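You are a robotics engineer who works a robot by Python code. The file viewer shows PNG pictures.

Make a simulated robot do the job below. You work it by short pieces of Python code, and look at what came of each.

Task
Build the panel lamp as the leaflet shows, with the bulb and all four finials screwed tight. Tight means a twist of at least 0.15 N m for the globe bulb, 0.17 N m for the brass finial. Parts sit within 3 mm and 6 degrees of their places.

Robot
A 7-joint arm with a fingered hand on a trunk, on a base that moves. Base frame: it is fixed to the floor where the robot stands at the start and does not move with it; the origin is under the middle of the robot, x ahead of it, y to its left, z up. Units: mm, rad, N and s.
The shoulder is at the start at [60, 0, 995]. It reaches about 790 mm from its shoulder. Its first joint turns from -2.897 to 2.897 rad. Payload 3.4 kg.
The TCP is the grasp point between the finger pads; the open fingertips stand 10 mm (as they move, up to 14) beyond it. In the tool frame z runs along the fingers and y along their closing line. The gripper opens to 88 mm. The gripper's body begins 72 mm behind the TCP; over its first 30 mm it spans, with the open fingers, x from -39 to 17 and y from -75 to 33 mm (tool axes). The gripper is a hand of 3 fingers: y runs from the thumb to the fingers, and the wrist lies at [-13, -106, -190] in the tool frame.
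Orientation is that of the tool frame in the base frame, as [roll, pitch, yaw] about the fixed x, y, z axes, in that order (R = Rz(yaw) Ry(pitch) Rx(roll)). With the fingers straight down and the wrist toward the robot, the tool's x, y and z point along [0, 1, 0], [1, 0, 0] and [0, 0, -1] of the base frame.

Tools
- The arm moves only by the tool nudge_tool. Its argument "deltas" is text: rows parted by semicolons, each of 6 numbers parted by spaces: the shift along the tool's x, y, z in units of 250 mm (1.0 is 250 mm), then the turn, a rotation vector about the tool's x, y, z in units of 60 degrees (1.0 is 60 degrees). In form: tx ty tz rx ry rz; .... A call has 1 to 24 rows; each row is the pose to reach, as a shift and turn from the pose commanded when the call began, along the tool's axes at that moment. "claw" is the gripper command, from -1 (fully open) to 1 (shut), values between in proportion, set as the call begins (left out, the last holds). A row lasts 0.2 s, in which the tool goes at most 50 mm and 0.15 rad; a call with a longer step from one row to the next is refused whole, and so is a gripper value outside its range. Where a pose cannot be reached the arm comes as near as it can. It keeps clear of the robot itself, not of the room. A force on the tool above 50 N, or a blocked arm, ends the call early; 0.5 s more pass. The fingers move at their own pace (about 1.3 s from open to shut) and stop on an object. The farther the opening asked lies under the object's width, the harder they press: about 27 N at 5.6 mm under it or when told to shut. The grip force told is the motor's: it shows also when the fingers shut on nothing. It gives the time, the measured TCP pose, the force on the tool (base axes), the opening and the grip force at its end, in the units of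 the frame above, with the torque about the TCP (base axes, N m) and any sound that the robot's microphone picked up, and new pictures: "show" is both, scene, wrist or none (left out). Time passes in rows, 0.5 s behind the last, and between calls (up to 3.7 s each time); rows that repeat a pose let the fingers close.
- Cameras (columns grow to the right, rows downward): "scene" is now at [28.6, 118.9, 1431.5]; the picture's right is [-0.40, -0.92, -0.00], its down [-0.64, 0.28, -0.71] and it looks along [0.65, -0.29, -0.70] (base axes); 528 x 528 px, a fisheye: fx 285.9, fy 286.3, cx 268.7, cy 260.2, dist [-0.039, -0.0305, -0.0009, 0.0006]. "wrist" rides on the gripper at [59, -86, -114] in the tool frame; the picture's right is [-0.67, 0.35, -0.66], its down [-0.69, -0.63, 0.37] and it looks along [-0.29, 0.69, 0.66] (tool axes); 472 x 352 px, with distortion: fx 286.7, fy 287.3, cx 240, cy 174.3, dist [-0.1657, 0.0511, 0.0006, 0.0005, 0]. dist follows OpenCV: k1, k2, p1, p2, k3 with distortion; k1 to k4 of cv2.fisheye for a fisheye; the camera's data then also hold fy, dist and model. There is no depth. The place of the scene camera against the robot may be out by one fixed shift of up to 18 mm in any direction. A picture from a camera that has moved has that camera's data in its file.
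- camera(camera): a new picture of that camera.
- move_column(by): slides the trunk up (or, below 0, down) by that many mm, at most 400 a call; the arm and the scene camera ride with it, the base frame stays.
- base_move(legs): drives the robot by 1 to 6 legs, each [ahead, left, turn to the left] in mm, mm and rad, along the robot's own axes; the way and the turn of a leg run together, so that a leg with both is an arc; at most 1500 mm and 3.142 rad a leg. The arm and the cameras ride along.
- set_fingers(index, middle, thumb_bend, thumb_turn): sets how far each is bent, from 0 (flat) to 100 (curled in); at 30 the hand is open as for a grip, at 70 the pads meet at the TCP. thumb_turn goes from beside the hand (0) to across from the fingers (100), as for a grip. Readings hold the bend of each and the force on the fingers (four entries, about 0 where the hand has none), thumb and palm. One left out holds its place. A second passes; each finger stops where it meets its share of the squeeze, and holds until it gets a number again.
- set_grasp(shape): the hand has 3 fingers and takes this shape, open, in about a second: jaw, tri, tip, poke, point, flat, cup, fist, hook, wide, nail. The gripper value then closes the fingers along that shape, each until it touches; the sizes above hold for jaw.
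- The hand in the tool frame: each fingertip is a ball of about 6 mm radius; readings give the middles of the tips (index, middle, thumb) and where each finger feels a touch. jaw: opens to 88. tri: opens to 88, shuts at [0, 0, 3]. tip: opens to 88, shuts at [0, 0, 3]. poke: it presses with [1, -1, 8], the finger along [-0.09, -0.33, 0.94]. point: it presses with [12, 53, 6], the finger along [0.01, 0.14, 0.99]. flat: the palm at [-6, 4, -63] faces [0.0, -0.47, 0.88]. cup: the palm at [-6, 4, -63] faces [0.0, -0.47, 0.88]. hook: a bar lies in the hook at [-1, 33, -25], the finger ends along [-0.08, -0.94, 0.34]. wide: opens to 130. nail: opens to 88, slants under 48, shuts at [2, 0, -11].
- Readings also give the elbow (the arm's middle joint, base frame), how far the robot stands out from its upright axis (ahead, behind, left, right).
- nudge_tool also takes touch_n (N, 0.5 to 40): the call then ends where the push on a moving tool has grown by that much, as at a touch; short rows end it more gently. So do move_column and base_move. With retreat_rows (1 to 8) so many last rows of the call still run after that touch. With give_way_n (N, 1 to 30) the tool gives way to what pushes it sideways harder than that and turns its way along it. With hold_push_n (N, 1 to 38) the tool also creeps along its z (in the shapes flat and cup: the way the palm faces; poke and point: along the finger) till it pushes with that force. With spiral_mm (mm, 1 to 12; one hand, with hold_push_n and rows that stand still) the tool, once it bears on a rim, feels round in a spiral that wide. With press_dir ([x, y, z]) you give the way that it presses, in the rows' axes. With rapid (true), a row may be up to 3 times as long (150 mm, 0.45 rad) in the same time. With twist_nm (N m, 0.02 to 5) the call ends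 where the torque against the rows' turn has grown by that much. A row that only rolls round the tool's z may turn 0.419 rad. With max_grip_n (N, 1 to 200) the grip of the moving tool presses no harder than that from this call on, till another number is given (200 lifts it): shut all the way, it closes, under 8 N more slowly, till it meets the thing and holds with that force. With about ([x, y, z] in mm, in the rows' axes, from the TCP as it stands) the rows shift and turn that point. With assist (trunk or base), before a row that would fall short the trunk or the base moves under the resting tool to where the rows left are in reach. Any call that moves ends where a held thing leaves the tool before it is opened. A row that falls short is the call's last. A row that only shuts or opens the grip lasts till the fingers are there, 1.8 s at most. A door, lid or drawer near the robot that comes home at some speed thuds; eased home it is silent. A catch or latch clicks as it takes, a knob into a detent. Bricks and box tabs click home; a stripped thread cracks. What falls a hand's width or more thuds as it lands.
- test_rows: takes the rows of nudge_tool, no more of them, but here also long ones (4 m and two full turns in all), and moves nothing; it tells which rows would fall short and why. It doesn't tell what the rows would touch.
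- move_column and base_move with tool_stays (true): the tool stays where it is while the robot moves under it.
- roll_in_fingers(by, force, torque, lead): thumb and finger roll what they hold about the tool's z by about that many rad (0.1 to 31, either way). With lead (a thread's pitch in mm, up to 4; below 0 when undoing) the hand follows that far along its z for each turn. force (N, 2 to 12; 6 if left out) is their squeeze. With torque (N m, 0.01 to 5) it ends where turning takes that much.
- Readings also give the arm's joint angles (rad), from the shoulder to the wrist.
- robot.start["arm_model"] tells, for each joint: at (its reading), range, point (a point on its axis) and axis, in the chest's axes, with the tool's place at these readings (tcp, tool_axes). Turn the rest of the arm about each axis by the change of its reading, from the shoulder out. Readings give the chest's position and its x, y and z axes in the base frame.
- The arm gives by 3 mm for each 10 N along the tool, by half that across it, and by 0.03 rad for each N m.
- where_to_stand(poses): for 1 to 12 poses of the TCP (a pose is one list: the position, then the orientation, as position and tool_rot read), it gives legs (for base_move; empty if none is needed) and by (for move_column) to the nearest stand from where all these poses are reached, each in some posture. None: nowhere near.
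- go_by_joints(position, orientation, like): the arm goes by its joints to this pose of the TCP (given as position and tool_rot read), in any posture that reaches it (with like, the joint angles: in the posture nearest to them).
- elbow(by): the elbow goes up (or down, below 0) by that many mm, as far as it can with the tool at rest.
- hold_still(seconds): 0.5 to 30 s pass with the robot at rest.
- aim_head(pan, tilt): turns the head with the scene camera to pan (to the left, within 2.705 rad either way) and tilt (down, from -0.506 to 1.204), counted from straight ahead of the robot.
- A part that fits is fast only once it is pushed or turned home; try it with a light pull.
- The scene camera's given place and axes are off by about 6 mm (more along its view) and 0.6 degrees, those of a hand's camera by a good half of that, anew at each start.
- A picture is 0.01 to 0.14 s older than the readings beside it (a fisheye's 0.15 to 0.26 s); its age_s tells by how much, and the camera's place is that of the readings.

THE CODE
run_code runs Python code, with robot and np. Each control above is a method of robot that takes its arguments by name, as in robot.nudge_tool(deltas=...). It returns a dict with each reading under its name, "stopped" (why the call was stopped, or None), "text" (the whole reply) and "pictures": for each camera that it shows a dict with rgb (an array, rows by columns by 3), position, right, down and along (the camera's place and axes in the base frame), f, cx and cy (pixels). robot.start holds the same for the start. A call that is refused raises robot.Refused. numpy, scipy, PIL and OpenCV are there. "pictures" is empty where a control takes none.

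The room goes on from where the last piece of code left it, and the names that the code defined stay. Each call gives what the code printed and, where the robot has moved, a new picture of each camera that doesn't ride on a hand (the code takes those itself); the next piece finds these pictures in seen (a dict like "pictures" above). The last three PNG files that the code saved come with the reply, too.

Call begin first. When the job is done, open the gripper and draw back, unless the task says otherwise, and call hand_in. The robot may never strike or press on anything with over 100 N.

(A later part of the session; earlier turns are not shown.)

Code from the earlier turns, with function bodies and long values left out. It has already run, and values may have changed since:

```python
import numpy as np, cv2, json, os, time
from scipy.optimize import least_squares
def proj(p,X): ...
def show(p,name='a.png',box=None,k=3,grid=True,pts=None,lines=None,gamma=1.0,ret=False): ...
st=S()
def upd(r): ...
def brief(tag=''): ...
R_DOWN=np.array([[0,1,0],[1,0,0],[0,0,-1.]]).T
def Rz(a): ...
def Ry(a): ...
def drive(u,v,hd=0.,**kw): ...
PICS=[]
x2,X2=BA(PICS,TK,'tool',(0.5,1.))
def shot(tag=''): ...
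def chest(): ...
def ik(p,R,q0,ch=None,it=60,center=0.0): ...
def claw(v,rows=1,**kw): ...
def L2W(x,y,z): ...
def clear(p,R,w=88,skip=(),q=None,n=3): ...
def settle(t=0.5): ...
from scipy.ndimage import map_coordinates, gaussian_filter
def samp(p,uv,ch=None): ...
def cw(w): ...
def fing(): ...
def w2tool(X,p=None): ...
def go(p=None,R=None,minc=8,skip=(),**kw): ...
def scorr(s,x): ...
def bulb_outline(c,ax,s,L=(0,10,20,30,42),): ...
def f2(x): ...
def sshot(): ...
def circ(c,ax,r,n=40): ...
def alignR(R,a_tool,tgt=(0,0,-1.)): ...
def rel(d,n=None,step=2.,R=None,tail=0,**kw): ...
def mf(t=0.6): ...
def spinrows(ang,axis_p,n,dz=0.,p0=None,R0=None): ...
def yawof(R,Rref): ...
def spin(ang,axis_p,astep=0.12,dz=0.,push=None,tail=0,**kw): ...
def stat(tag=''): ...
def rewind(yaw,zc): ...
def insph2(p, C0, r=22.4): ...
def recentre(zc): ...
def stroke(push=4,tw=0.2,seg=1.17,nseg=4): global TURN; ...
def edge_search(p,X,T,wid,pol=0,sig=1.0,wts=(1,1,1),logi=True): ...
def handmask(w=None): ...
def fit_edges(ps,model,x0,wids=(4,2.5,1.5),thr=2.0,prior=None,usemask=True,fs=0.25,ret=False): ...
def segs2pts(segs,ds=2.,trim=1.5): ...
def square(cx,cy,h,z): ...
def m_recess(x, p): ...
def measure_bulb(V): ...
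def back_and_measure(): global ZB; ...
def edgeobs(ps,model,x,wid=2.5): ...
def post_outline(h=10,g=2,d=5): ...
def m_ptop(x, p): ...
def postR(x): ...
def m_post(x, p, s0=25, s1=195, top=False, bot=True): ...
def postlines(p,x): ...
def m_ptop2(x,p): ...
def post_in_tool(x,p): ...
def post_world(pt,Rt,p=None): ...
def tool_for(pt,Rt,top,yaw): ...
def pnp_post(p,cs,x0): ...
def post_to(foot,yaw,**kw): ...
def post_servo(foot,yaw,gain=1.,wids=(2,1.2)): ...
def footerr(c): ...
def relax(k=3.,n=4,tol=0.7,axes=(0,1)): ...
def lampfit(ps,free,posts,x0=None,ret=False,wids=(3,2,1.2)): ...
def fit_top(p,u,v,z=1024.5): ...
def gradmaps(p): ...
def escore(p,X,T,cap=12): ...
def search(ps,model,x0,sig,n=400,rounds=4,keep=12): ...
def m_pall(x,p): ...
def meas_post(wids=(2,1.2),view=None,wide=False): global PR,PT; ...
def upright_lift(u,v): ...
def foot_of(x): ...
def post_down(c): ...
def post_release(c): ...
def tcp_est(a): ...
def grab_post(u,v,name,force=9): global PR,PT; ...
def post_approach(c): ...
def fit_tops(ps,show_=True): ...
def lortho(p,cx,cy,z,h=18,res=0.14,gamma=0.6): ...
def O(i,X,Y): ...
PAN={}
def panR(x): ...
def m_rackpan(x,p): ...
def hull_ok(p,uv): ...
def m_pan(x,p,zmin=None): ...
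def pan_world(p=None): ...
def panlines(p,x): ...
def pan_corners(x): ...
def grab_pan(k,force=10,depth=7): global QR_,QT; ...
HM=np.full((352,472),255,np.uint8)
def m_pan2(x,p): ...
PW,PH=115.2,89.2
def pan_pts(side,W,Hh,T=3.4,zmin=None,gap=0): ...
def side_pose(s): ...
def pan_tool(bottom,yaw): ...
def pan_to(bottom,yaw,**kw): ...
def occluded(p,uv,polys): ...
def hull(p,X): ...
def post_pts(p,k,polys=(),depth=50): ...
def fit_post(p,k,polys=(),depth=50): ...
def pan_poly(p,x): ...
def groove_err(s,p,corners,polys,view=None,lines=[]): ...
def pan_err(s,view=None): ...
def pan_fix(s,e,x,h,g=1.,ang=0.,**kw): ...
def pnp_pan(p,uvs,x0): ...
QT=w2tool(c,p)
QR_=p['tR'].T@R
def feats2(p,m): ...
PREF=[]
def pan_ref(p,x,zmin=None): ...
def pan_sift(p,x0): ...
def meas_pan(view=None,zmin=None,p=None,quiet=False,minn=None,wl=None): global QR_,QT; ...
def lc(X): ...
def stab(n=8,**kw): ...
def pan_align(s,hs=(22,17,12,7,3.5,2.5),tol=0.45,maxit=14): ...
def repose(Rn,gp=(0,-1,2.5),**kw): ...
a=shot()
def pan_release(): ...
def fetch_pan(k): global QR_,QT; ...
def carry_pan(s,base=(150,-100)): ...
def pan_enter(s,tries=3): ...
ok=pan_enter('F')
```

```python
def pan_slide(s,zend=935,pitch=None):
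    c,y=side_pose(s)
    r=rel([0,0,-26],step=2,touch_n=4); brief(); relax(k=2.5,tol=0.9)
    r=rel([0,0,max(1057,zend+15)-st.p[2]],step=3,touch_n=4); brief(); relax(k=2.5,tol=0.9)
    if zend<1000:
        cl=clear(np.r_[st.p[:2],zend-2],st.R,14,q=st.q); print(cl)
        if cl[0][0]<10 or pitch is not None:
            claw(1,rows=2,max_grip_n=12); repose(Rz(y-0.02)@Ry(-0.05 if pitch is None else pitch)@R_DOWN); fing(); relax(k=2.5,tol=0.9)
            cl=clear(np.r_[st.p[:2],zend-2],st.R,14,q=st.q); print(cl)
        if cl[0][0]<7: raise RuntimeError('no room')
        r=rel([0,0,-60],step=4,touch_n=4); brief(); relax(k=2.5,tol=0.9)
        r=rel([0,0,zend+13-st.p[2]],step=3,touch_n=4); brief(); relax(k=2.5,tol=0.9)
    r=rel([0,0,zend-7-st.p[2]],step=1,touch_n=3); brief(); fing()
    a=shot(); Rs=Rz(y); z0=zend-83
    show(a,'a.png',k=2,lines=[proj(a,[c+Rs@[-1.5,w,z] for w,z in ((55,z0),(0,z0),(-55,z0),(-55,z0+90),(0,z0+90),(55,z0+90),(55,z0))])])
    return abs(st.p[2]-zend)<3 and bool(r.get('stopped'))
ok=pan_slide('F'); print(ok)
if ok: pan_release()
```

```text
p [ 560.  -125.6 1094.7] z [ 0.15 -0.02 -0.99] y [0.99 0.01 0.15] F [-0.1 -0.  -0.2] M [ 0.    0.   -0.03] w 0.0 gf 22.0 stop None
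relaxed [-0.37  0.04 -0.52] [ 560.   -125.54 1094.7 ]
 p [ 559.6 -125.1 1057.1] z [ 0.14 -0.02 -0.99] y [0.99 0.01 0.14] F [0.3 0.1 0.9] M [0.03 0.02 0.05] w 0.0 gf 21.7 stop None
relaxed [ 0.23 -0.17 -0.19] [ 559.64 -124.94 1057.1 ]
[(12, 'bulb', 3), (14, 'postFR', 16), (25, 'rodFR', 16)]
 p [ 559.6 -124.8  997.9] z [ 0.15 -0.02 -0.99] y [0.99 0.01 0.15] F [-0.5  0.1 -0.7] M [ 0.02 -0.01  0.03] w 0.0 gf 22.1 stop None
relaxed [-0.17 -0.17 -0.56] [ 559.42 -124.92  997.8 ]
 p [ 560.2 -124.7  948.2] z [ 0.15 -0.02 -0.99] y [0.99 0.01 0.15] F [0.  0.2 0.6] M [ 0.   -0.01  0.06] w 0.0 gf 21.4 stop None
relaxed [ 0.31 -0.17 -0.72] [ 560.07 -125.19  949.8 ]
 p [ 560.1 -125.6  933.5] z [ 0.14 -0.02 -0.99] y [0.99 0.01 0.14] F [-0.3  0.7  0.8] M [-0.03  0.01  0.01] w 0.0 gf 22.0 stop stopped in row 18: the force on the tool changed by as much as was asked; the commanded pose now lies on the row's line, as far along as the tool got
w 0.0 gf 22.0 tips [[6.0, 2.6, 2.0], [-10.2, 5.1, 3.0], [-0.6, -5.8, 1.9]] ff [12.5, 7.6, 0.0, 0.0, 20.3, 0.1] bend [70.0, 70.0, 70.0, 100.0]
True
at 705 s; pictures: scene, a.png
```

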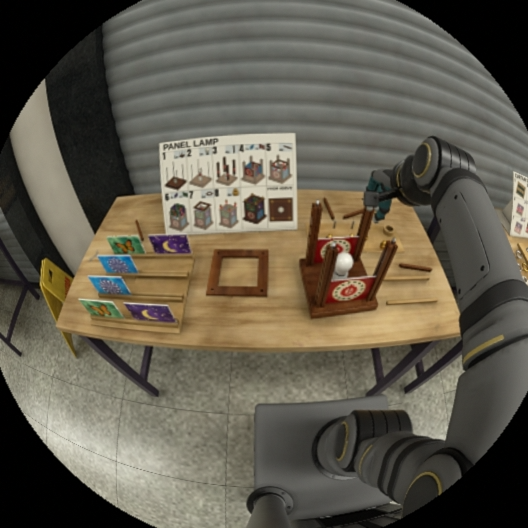

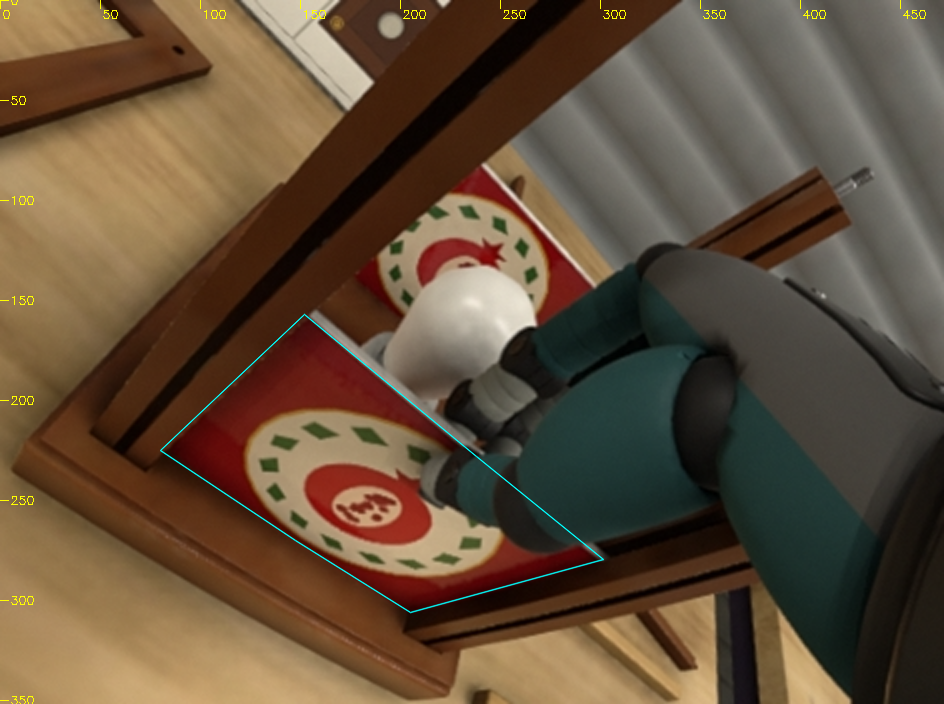

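```python
for s,b in (('R2',(215,-130)),('L2',(190,-100))):
    c,y=side_pose(s); q=st.q
    for z,yy in ((1175,y/2),(1175,y),(1050,y),(935,y)):
        q,e,pts=ik(c+[0,0,z],Rz(yy)@Ry(-0.12)@R_DOWN,q,ch=[b[0],b[1],996],center=0.3); print(s,z,q,round(e,4),pts[3])
fetch_pan('b1')
```

```text
R2 1175 [-0.21 -0.07 -0.67  1.43  0.69  1.53 -1.25] 0.0 [ 289.66 -149.45 1257.87]
R2 1175 [ 0.86  0.5   0.8   0.83  0.46  2.   -1.57] 0.0974 [ 389.98 -224.54 1213.38]
R2 1050 [ 1.15  0.43  0.97  1.42  0.38  1.71 -1.86] 0.0 [ 353.75 -235.06 1224.28]
R2 935 [ 1.2   0.59  1.    1.67  0.23  1.41 -1.97] 0.0 [ 361.26 -269.65 1202.  ]
L2 1175 [ 0.68 -0.3   0.86  1.55 -0.39  1.32  0.95] 0.0 [ 224.78  -45.91 1251.88]
L2 1175 [-0.31  0.21  0.2   1.12 -0.83  2.    1.69] 0.0201 [ 332.03  -66.95 1243.89]
L2 1050 [-0.36  0.14  0.13  1.62 -0.72  1.69  1.97] 0.0 [ 314.51  -72.17 1249.59]
L2 935 [-0.44  0.25  0.04  1.86 -0.72  1.42  2.2 ] 0.0 [ 338.06  -58.24 1240.5 ]
base [ 98.02 461.05   0.01] None
w 0.0 gf 21.8 tips [[4.2, 2.9, 3.1], [-7.7, 4.1, 2.4], [-0.4, -6.1, 1.3]] ff [15.0, 5.1, 0.1, 0.0, 19.5, 0.0] bend [70.0, 71.0, 69.0, 100.0]
 p [578.8 492.4 911.2] z [ 0.01 -0.   -1.  ] y [ 1.   -0.    0.01] F [1.  0.5 0.7] M [ 0.03 -0.04  0.  ] w 0.0 gf 21.8 stop None
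top [577.85 491.56 917.8 ] yaw 0.005 lean 0.004 roll 0.000 | tool [-0.89 -0.91 -6.61] [ 57.09  -2.34  82.33 -58.1   -1.61  82.84] (117, 0.12) 0
[0.87 0.49 0.08]
w 0.0 gf 21.4 tips [[5.2, 3.8, 3.5], [-9.7, 5.0, 2.4], [-0.4, -6.1, 1.3]] ff [13.5, 7.7, 0.0, 0.1, 21.2, 0.0] bend [70.0, 71.0, 69.0, 100.0]
top [ 578.7   492.   1038.88] yaw 0.055 lean 0.104 roll -0.019 | tool [-0.25 -0.57 -8.58] [ 55.41 -13.67  80.89 -59.59  -7.12  79.22] (189, 0.2) 98
at 724 s; pictures: scene, a.png
```

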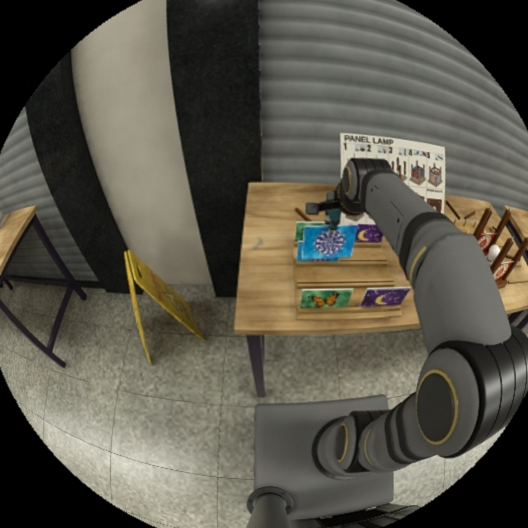

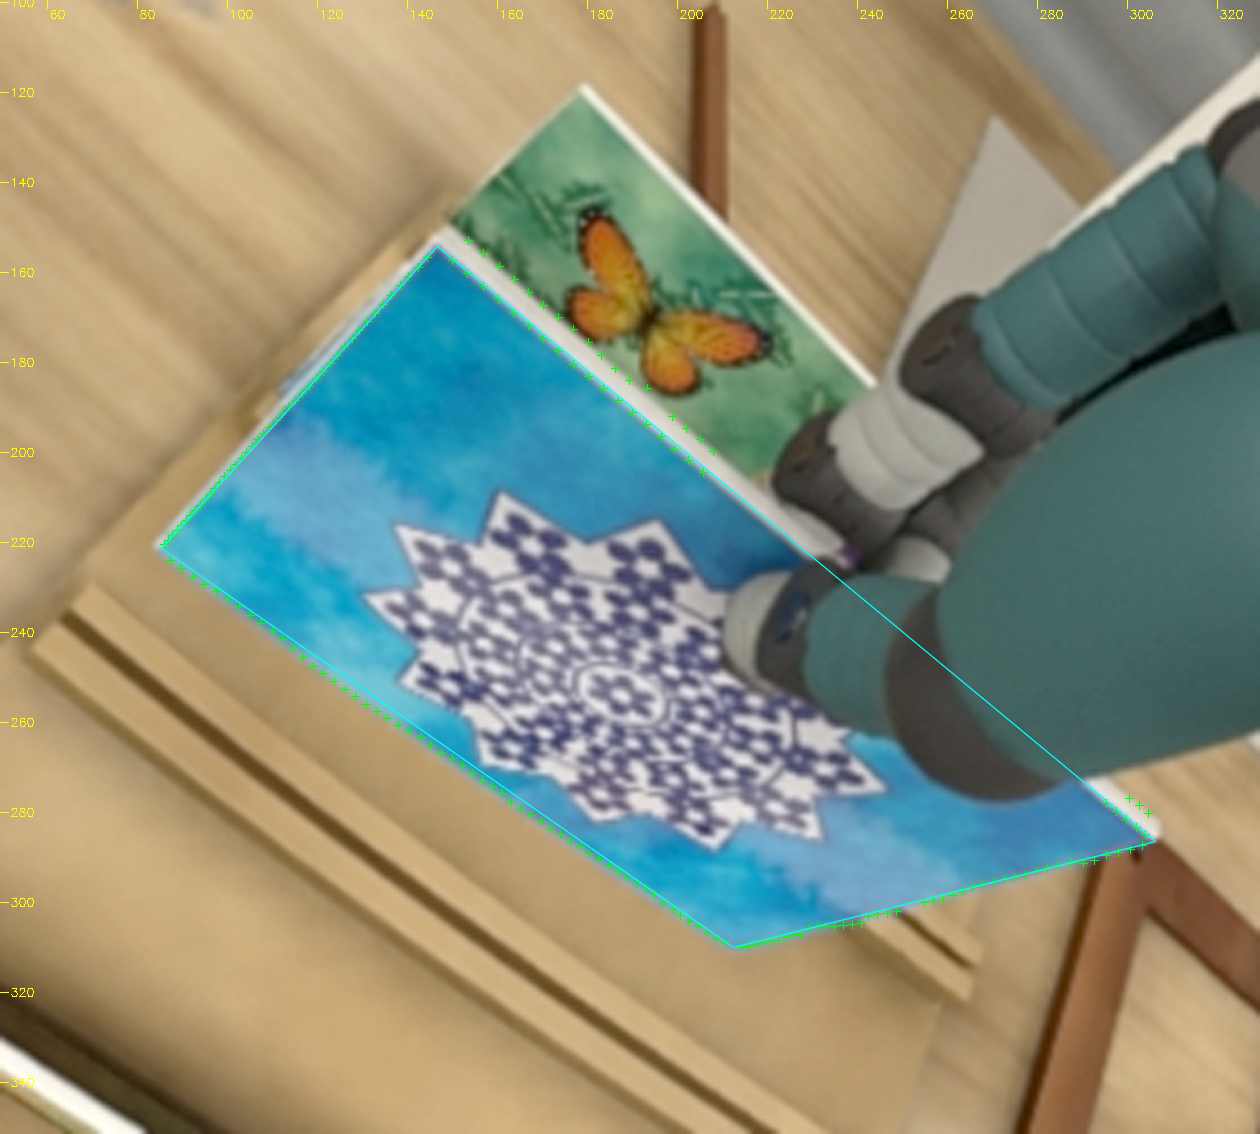

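```python
for s,b in (('R2',(200,-260)),('R2',(215,-170)),('L2',(190,40)),('L2',(190,-60))):
    c,y=side_pose(s); q=st.q
    for z,yy in ((1175,y/2),(1175,y),(1050,y),(935,y)):
        q,e,pts=ik(c+[0,0,z],Rz(yy)@Ry(-0.12)@R_DOWN,q,ch=[b[0],b[1],1100],center=0.3); print(s,b,z,q,round(e,4),pts[3])
```

```text
R2 (200, -260) 1175 [-0.1  -0.2  -0.16  1.91  0.66  1.01 -1.15] 0.0 [ 243.39 -267.76 1362.23]
R2 (200, -260) 1175 [-0.05  0.21 -0.2   1.47  0.78  1.68 -1.83] 0.0 [ 348.47 -262.65 1347.94]
R2 (200, -260) 1050 [ 0.02  0.3  -0.11  1.76  0.79  1.39 -2.08] 0.0 [ 369.5  -266.82 1339.41]
R2 (200, -260) 935 [ 0.15  0.52  0.03  1.85  0.82  1.14 -2.29] 0.0 [ 418.04 -282.6  1309.67]
R2 (215, -170) 1175 [-0.03 -0.19 -0.37  1.89  0.69  1.19 -1.38] 0.0 [ 260.12 -183.28 1362.12]
R2 (215, -170) 1175 [ 0.1   0.24 -0.29  1.43  0.75  1.84 -2.01] 0.0 [ 368.28 -189.92 1345.42]
R2 (215, -170) 1050 [ 0.23  0.32 -0.14  1.73  0.71  1.53 -2.24] 0.0 [ 385.99 -200.58 1336.89]
R2 (215, -170) 935 [ 0.39  0.53  0.05  1.82  0.69  1.26 -2.4 ] 0.0 [ 426.95 -230.31 1306.72]
L2 (190, 40) 1175 [ 0.38 -0.34  0.25  2.03 -0.45  0.84  0.82] 0.0 [ 203.86   67.97 1357.1 ]
L2 (190, 40) 1175 [ 0.57 -0.03  0.66  1.74 -0.75  1.45  1.65] 0.0 [ 278.97   46.69 1361.35]
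L2 (190, 40) 1050 [ 0.53  0.11  0.65  2.03 -0.9   1.22  2.  ] 0.0 [ 309.53   29.81 1356.15]
L2 (190, 40) 935 [ 0.37  0.39  0.51  2.12 -1.16  1.1   2.37] 0.0 [ 376.17    8.79 1329.14]
L2 (190, -60) 1175 [ 0.31 -0.32  0.5   1.98 -0.53  1.01  1.12] 0.0 [ 204.96  -28.58 1356.9 ]
L2 (190, -60) 1175 [ 0.38  0.09  0.8   1.63 -0.79  1.69  1.89] 0.0 [ 305.34  -55.32 1357.21]
L2 (190, -60) 1050 [ 0.25  0.21  0.68  1.92 -0.86  1.44  2.19] 0.0 [ 335.49  -59.54 1348.99]
L2 (190, -60) 935 [ 0.03  0.45  0.45  2.02 -0.99  1.25  2.47] 0.0 [ 393.79  -49.68 1320.5 ]
at 724 s; pictures: none, as the robot has not moved
```

```python
upd(robot.move_column(by=100)); print(chest())
carry_pan('R2',(180,-260))
ok=pan_enter('R2'); print(ok)
```

```text
(array([  98.8 ,  462.03, 1094.  ]), 0.01200000000000001)
top [ 601.49  472.17 1176.32] yaw 0.013 lean 0.025 roll 0.016 | tool [-0.45  0.19 -7.05] [ 56.48 -14.9   81.31 -58.49  -7.58  81.52] (186, 0.1) 215
base [ 186.78 -261.97    0.02] None
top [ 632.25 -182.51 1180.77] yaw 1.648 lean -0.027 roll -0.002 | tool [-0.73 -0.82 -7.54] [ 55.99 -11.43  81.59 -59.16  -8.05  80.82] (183, 0.16) 466
[ 0.09  0.26 -0.04  1.42  0.74  1.62 -1.78]
top [ 630.66 -182.29 1165.98] yaw 1.680 lean -0.012 roll 0.004 | tool [ 0.69 -2.4  -9.67] [ 58.02 -12.17  79.16 -57.13  -8.74  79.17] (181, 0.16) 882
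  normal -0.26 0.29 along 1.02 height 32.5 32.1 [(109, 0.19), array([0.1, 1.2]), (147, 0.18), array([0.2, 0.5])]
Traceback (most recent call last):
  File "code92", line 11, in pan_enter
    e,x=pan_align(s,hs=(22,17,11,6,3.5,2.8) if t==0 else (4,3,2.8))
        ~~~~~~~~~^^^^^^^^^^^^^^^^^^^^^^^^^^^^^^^^^^^^^^^^^^^^^^^^^^
  File "code86", line 9, in pan_align
    pan_fix(s,e,x,h,1. if i<3 or bad else 0.75,1. if i<2 else (0.6 if max(abs(x[4]),abs(x[5]))>0.012 else 0)); e,x=pan_err(s)
                                                                                                                   ~~~~~~~^^^
  File "code79", line 41, in pan_err
    p,x=meas_pan(); return groove_err(s,p,pan_corners(x),[(pan_poly(p,x),2)],view,panlines(p,x)),x
        ~~~~~~~~^^
  File "code82", line 39, in meas_pan
    if not good: raise RuntimeError('panel fit lost %s'%(info,))
                 ^^^^^^^^^^^^^^^^^^^^^^^^^^^^^^^^^^^^^^^^^^^^^^^
RuntimeError: panel fit lost (182, 0.25)
at 737 s; pictures: scene, a.png
```

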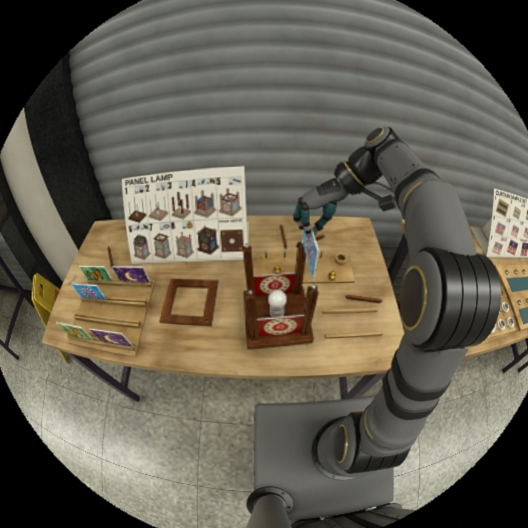

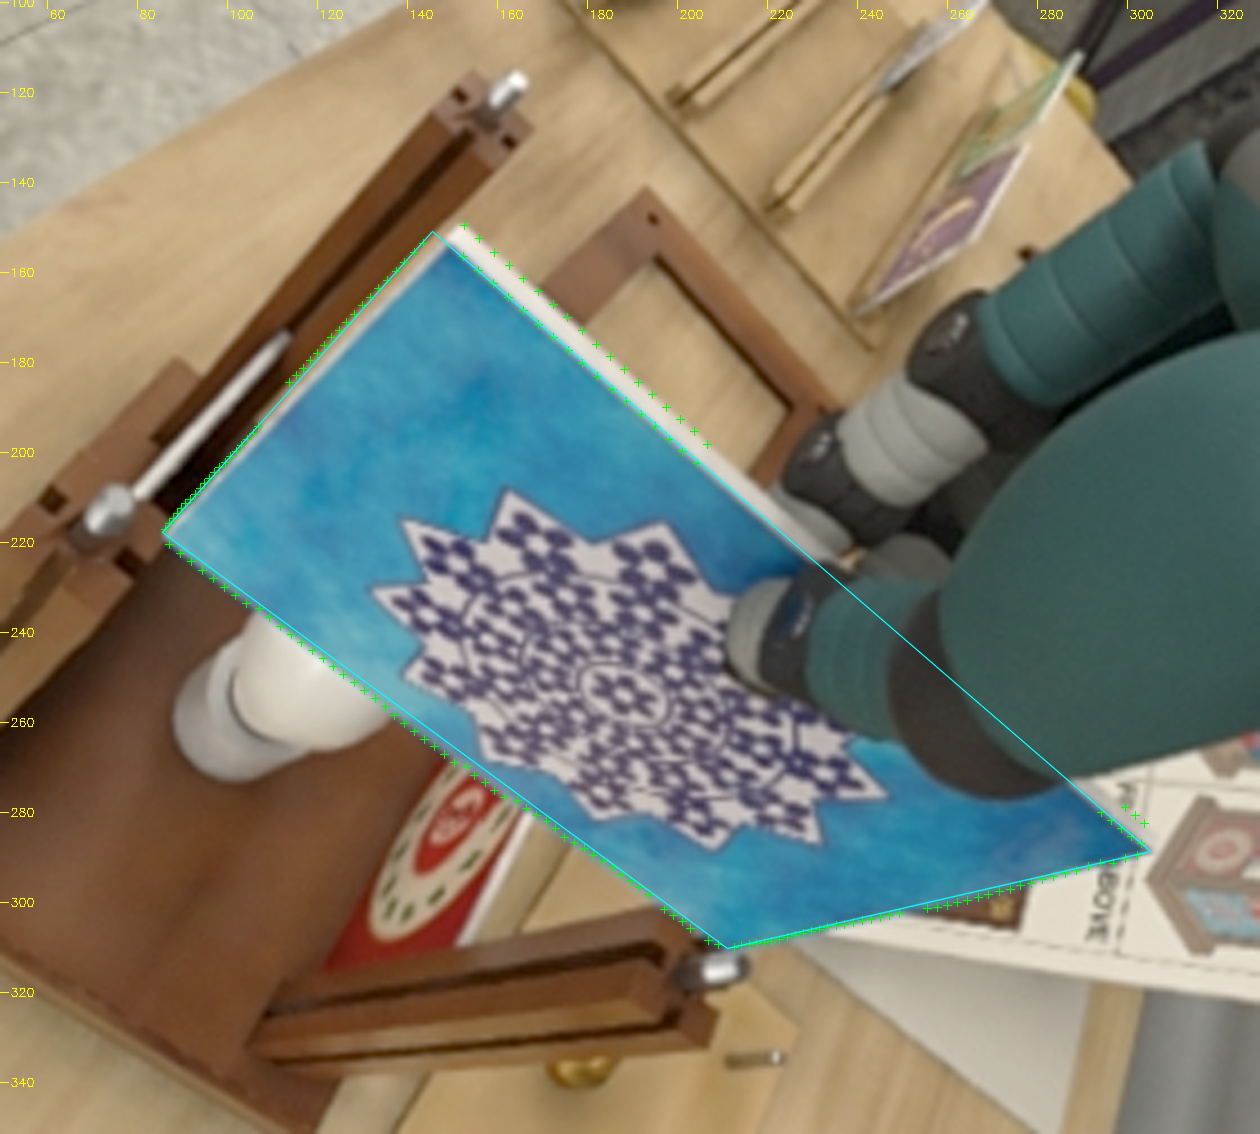

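```python
def decal_pts(zmin=None):
    zl=-PH if zmin is None else zmin; s=-1.7; W=PW
    segs=[((s,W/2,0),(s,-W/2,0),(0,0,1)),((s,W/2,0),(s,W/2,zl),(0,1,0)),((s,-W/2,0),(s,-W/2,zl),(0,-1,0))]
    if zmin is None: segs.append(((s,-W/2,-PH),(s,W/2,-PH),(0,0,-1)))
    X=[];T=[];N=[]
    for a,b,n in segs:
        x,t=segs2pts([(a,b)],1.5,3.); X.append(x);T.append(t);N.append(np.tile(n,(len(x),1)))
    return np.concatenate(X),np.concatenate(T),np.concatenate(N).astype(float)
def decal_search(p,X,T,N,wid):
    uv=proj(p,X); tt=proj(p,X+T*0.5)-uv; tt/=np.linalg.norm(tt,axis=1)[:,None]; nn=np.c_[-tt[:,1],tt[:,0]]
    nn*=np.sign(((proj(p,X+N*0.5)-uv)*nn).sum(1))[:,None]
    s=np.arange(-wid-2,wid+3.01,0.25)
    P=uv[:,None,None,:]+s[None,:,None,None]*nn[:,None,None,:]+np.array([-1,0,1])[None,None,:,None]*tt[:,None,None,:]
    c=samp(p,P).mean(2); Ci=c[:,:4].mean(1); Co=c[:,-4:].mean(1); Wt=np.array([215,208,198.])
    a=Ci-Wt; b=Co-Wt; d=a-b*((a*b).sum(1)/((b*b).sum(1)+30**2))[:,None]
    q=((Ci-Co)*d).sum(1); f=((c-Co[:,None])*d[:,None]).sum(2)/np.maximum(q,1e-6)[:,None]
    f=gaussian_filter(f,(0,1)); i=np.argmax(f<0.5,axis=1); k=np.arange(len(i)); i=np.clip(i,1,None)
    se=s[i-1]+0.25*(f[k,i-1]-0.5)/np.maximum(f[k,i-1]-f[k,i],1e-6)
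    strength=q/np.maximum(np.linalg.norm(d,axis=1),1e-6); slope=(f[k,np.clip(i-3,0,None)]-f[k,np.clip(i+2,0,len(s)-1)])
    ok=(strength>14)&(np.abs(se)<wid)&(slope>0.25)
    u=uv+se[:,None]*nn; ij=np.clip(u.round().astype(int),0,[471,351]); ok&=HM[ij[:,1],ij[:,0]]>0
    return u,nn,ok
def fit_decal(p,x0,zmin=None,wids=(3,1.5,1.2),free=False):
    X,T,N=decal_pts(zmin); x=np.r_[x0,1.] if free else np.array(x0,float); xs=x.copy()
    sc=lambda x:X*[1,1,x[6]] if free else X
    for wid in wids:
        c,R=panR(x); u,nn,ok=decal_search(p,sc(x)@R.T+c,T@R.T,N@R.T,wid)
        def f(x):
            c,R=panR(x); return np.r_[((proj(p,sc(x)@R.T+c)-u)*nn).sum(1)[ok],(x-xs)[:6]/[5,5,3,.1,.1,.1]*0.3]
        s=least_squares(f,x,loss='cauchy',f_scale=0.25*max(1,wid/1.5),x_scale='jac'); x=s.x
    return x,(int(ok.sum()),round(float(np.median(np.abs(s.fun[:-6]))),2)),u[ok]
np.set_printoptions(precision=3)
held=[q for q in PICS if q['tag']=='pan held']
SAVE=(QT.copy(),QR_.copy())
for q in held[-6:]:
    if q['tp'][2]<920: x0=np.r_[PAN['b1'],0,0,0]; x,info,u=fit_decal(q,x0,-66)
    else: x0,n=pan_sift(q,pan_world(q)); x,info,u=fit_decal(q,x0); x2,i2,_=fit_decal(q,x,free=True)
    print(q['id'],x,w2tool(x[:3],q),info, x2[6] if q['tp'][2]>920 else '')
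show(q,'a.png',box=(50,100,330,352),k=4.5,gamma=0.7,pts=u,lines=panlines(q,x))
# red panels, at the moment they were just inside the grooves
for q,s_ in [(q,s_) for q in held for s_ in 'BF' if abs(q['tp'][2]-1123.1)<0.3 and np.linalg.norm(q['tp'][:2]-side_pose(s_)[0][:2])<10]:
    c,y=side_pose(s_); y0,_=search([q],m_pan,np.r_[c[:2],1129.7,y,0,0.006],[1,1,1,.01,.01,.01]); x,info,u=fit_decal(q,y0); x2,i2,_=fit_decal(q,x,free=True); print(s_,x,w2tool(x[:3],q),info,x2[6]); groove_err(s_,q,pan_corners(x),[(pan_poly(q,x),2)])
np.set_printoptions(precision=2)
```

```text
226 [577.442 491.689 918.594   0.005   0.001   0.002] [-0.77  -1.313 -7.401] (113, 0.04) 
227 [ 578.828  492.184 1038.879    0.055    0.108   -0.019] [-0.061 -0.443 -8.582] (214, 0.09) 0.9870345874061922
228 [ 601.256  472.351 1176.683    0.01     0.025    0.017] [-0.273 -0.013 -7.431] (213, 0.08) 0.990782332960729
229 [ 632.15  -182.575 1181.07     1.645   -0.026   -0.   ] [-0.628 -0.843 -7.847] (208, 0.08) 0.9915626756875172
230 [ 631.558 -180.392 1164.255    1.678   -0.001    0.001] [-0.37  -0.769 -7.778] (210, 0.1) 0.9875335848232635
231 [ 632.17  -181.545 1153.462    1.689    0.011   -0.004] [-0.553 -0.901 -7.977] (208, 0.12) 0.9909748411615468
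B [ 687.55  -110.366 1129.728    0.107   -0.006    0.008] [-0.456 -0.235 -6.699] (202, 0.08) 0.990667205060856
  normal 0.11 -0.34 along 0.68 height -3.5 -4.4 [(97, 0.2), array([-0.4, -0.6]), (93, 0.19), array([-0. ,  0.4])]
F [ 560.58  -125.257 1130.134    0.09    -0.       0.006] [ 0.641 -0.099 -7.137] (199, 0.16) 1.0032722724164194
  normal 0.69 -0.78 along 0.63 height -3.2 -3.9 [(106, 0.18), array([ 1.5, -0.7]), (92, 0.15), array([ 1.2, -1.1])]
at 737 s; pictures: a.png
```

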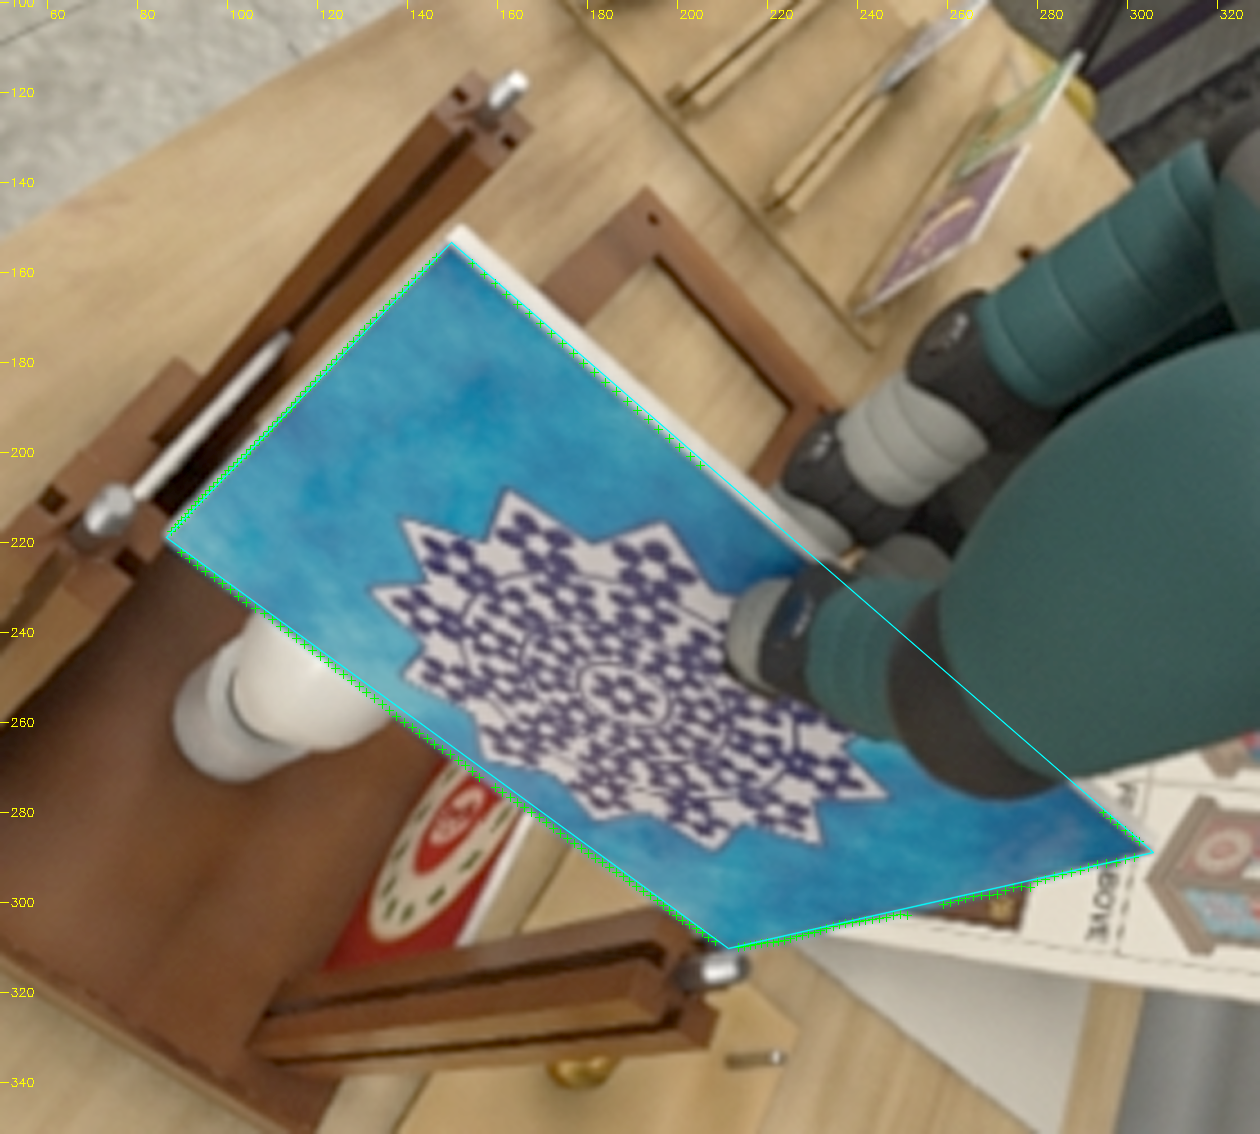

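```python
def meas_pan(view=None,zmin=None,p=None,quiet=False,minn=None):
    global QT,QR_
    p=shot('pan held') if p is None else p; x0=pan_world(p); mod=lambda x,p:m_pan(x,p,zmin)
    minn=minn or (150 if zmin is None else 80); n=0
    if PREF: x0,n=pan_sift(p,x0)
    x,info,u=fit_decal(p,x0,zmin)
    if info[0]<minn or info[1]>0.22:
        y,s=search([p],mod,x0,[2.5,2,1.5,0.06,0.06,0.03],n=1200); x,info,u=fit_decal(p,y,zmin)
    good=info[0]>=minn and info[1]<0.25
    if view or not good: show(p,view or 'a.png',box=(50,100,330,352),k=4.5,gamma=0.7,pts=u,lines=panlines(p,x))
    if not good: raise RuntimeError('panel fit lost %s'%(info,))
    c,R=panR(x); QT=w2tool(c,p); QR_=p['tR'].T@R; pan_ref(p,x,zmin)
    if not quiet: print('top',c,'yaw %.3f lean %.3f roll %.3f'%tuple(x[3:]),'| tool',QT,info,n)
    return p,x
ok=pan_enter('R2'); print(ok)
```

```text
top [ 632.18 -181.55 1153.47] yaw 1.690 lean 0.011 roll -0.004 | tool [-0.56 -0.91 -7.99] (208, 0.13) 678
  normal -0.28 1.23 along -1.44 height 19.5 20.0 [(105, 0.23), array([ 0., -1.]), (123, 0.2), array([ 0.5, -1.5])]
top [ 632.34 -181.4  1155.05] yaw 1.673 lean 0.004 roll 0.002 | tool [-1.13  0.16 -7.48] (208, 0.14) 817
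  normal 0.34 -0.02 along -0.66 height 21.5 21.2 [(102, 0.16), array([0.3, 0.2]), (129, 0.18), array([ 0.6, -0.4])]
top [ 630.32 -182.1  1150.26] yaw 1.673 lean 0.003 roll 0.002 | tool [-1.7  -0.39 -7.15] (208, 0.11) 974
  normal 0.14 -0.34 along 0.72 height 16.7 16.4 [(97, 0.26), array([-0.1,  0. ]), (119, 0.2), array([-0.3, -0.4])]
top [ 630.47 -182.42 1146.12] yaw 1.682 lean 0.005 roll 0.003 | tool [-0.52 -1.19 -8.08] (207, 0.11) 987
  normal -0.65 0.23 along 0.27 height 12.6 12.3 [(92, 0.21), array([-0.5, -0.3]), (111, 0.17), array([-0.5, -0.9])]
top [ 630.78 -180.58 1139.7 ] yaw 1.662 lean -0.000 roll -0.013 | tool [-1.2   0.22 -7.42] (208, 0.13) 672
  normal 1.05 -0.64 along -1.23 height 5.3 6.8 [(97, 0.23), array([-0.6,  1.3]), (107, 0.15), array([0. , 1.1])]
top [ 631.3  -182.08 1136.37] yaw 1.673 lean 0.000 roll -0.005 | tool [-0.05 -0.63 -6.87] (206, 0.12) 820
  normal 0.41 0.18 along -0.58 height 2.4 3.0 [(98, 0.18), array([ 0.2, -0.1]), (98, 0.14), array([ 0.2, -0.6])]
 p [ 629.3 -178.9 1121.8] z [-0.03  0.1  -0.99] y [-0.07  0.99  0.1 ] F [-0.4 -0.3  0.1] M [-0.01 -0.01  0.03] w 0.0 gf 21.8 stop None
top [ 630.56 -180.91 1129.95] yaw 1.682 lean 0.001 roll -0.017 | tool [-0.96 -1.26 -8.34] (207, 0.11) 794
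  normal -0.54 0.19 along -0.66 height -4.7 -2.7 [(91, 0.22), array([-0.1,  1.4]), (98, 0.14), array([0.8, 1.2])]
True
at 743 s; pictures: scene, a.png
```

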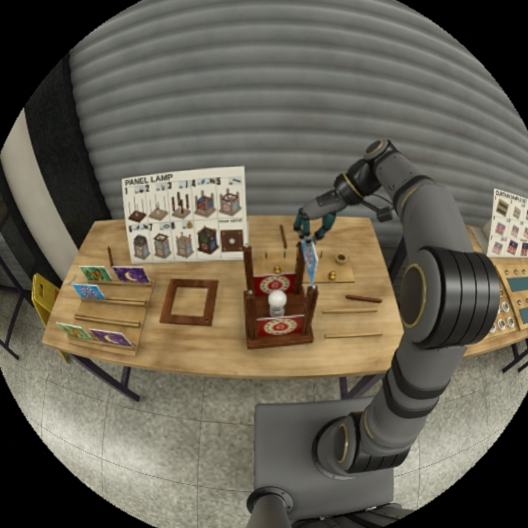

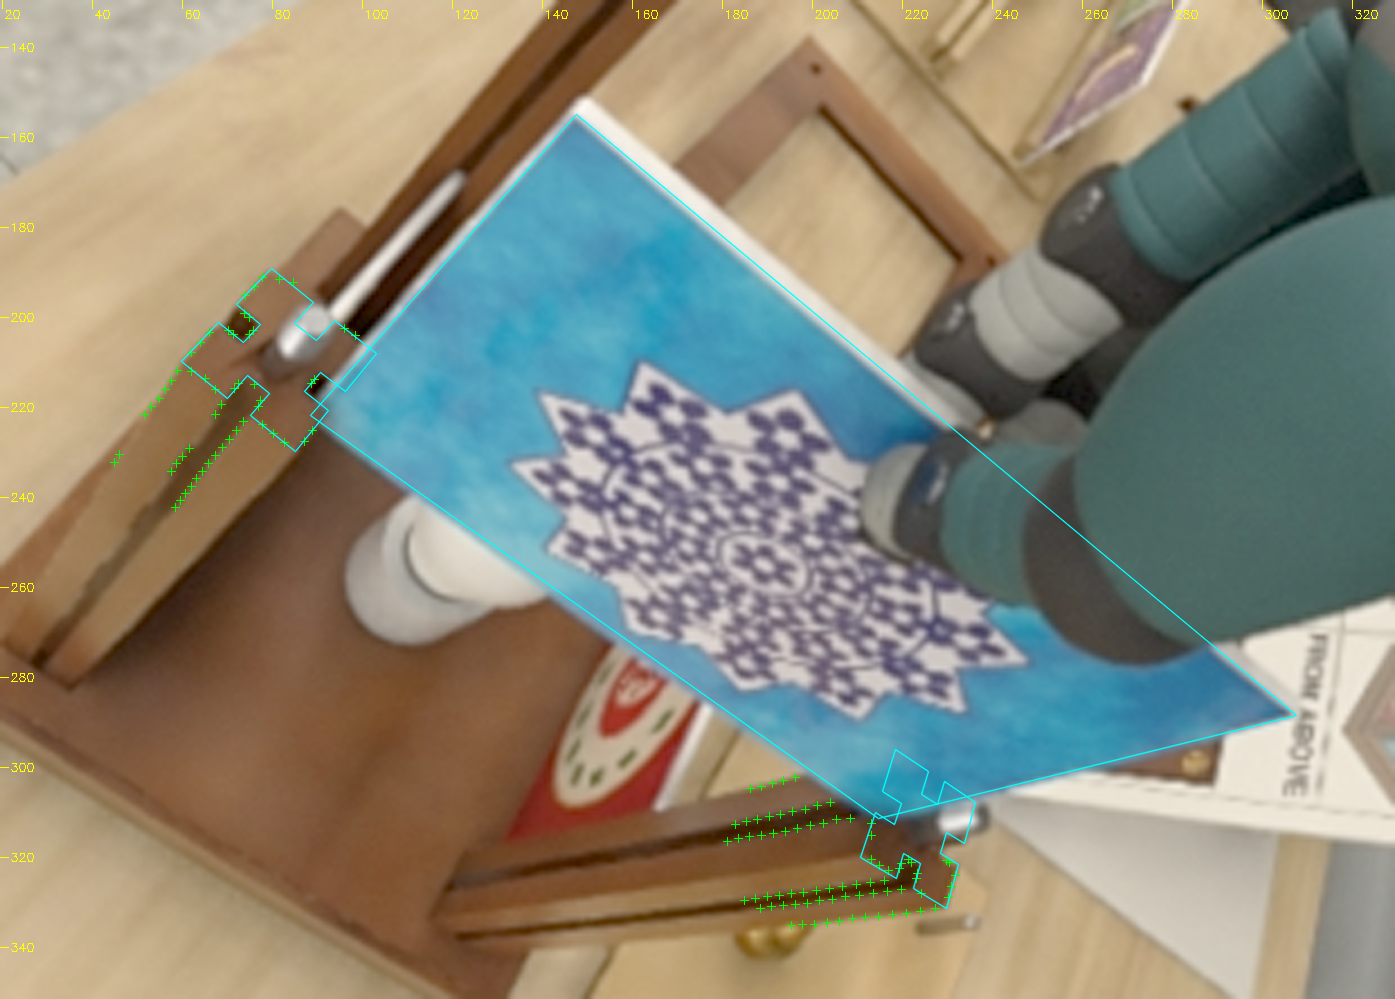

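```python
def pan_confirm(s):
    r=rel([0,0,-6],step=1,touch_n=2.5); e,x=pan_err(s,'b.png')
    return e[:,2].max()<-6.5 and np.abs(e[:,0]).max()<1.6 and not r.get('stopped')
ok=pan_confirm('R2'); print(ok)
if ok: ok=pan_slide('R2'); print(ok)
if ok: pan_release()
```

```text
top [ 632.17 -180.98 1123.48] yaw 1.683 lean -0.001 roll -0.013 | tool [-1.77 -1.31 -8.08] (207, 0.11) 782
  normal -0.44 0.31 along -1.02 height -10.9 -9.5 [(98, 0.24), array([0.6, 1.3]), (86, 0.13), array([1.8, 1.1])]
True
 p [ 631.1 -179.4 1089.9] z [-0.03  0.1  -0.99] y [-0.07  0.99  0.1 ] F [ 0.1  0.4 -0.4] M [-0.03 -0.02 -0.03] w 0.0 gf 21.8 stop None
relaxed [-0.2   0.23 -0.52] [ 631.07 -179.28 1089.7 ]
 p [ 630.3 -179.4 1057.3] z [-0.03  0.1  -0.99] y [-0.07  0.99  0.1 ] F [ 0.2 -0.7 -1.7] M [ 0.01 -0.01  0.  ] w 0.0 gf 22.1 stop None
relaxed [ 0.54 -0.26 -0.62] [ 630.3  -179.49 1057.2 ]
[(9, 'bulb', 3), (13, 'postBR', 16), (24, 'rodBR', 16)]
w 0.7 gf 12.3 tips [[6.6, 3.4, 3.4], [-8.4, 5.5, 2.4], [1.3, -7.3, 1.7]] ff [7.7, 2.3, 0.0, 0.0, 10.4, 0.0] bend [70.0, 71.0, 69.0, 100.0]
relaxed [ 0.39 -0.03 -0.08] [ 630.65 -179.56 1057.8 ]
[(9, 'bulb', 3), (15, 'postBR', 16), (26, 'rodBR', 16)]
 p [ 630.9 -180.7  996.6] z [-0.01  0.05 -1.  ] y [-0.09  0.99  0.05] F [-0.4  0.2 -0.5] M [-0.02  0.03  0.02] w 0.1 gf 11.7 stop None
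relaxed [ 0.06  0.29 -0.73] [ 630.94 -180.52  996.5 ]
 p [ 630.5 -179.8  948.2] z [-0.01  0.05 -1.  ] y [-0.09  0.99  0.05] F [-0.3 -0.2 -0.9] M [ 0.02 -0.01 -0.01] w 0.1 gf 11.7 stop None
relaxed [-0.33 -0.36 -0.36] [ 630.41 -179.77  948.1 ]
 p [ 629.6 -180.3  936. ] z [-0.    0.05 -1.  ] y [-0.09  0.99  0.05] F [ 0.1 -1.1  2.1] M [-0.03  0.01 -0.02] w 0.1 gf 12.0 stop stopped in row 18: the force on the tool changed by as much as was asked; the commanded pose now lies on the row's line, as far along as the tool got
w 0.1 gf 12.0 tips [[4.8, 3.1, 2.9], [-9.6, 3.9, 2.2], [0.1, -7.1, 2.0]] ff [8.2, 2.2, 0.0, 0.0, 11.4, 0.1] bend [70.0, 71.0, 69.0, 100.0]
True
at 772 s; pictures: scene, b.png, a.png
```

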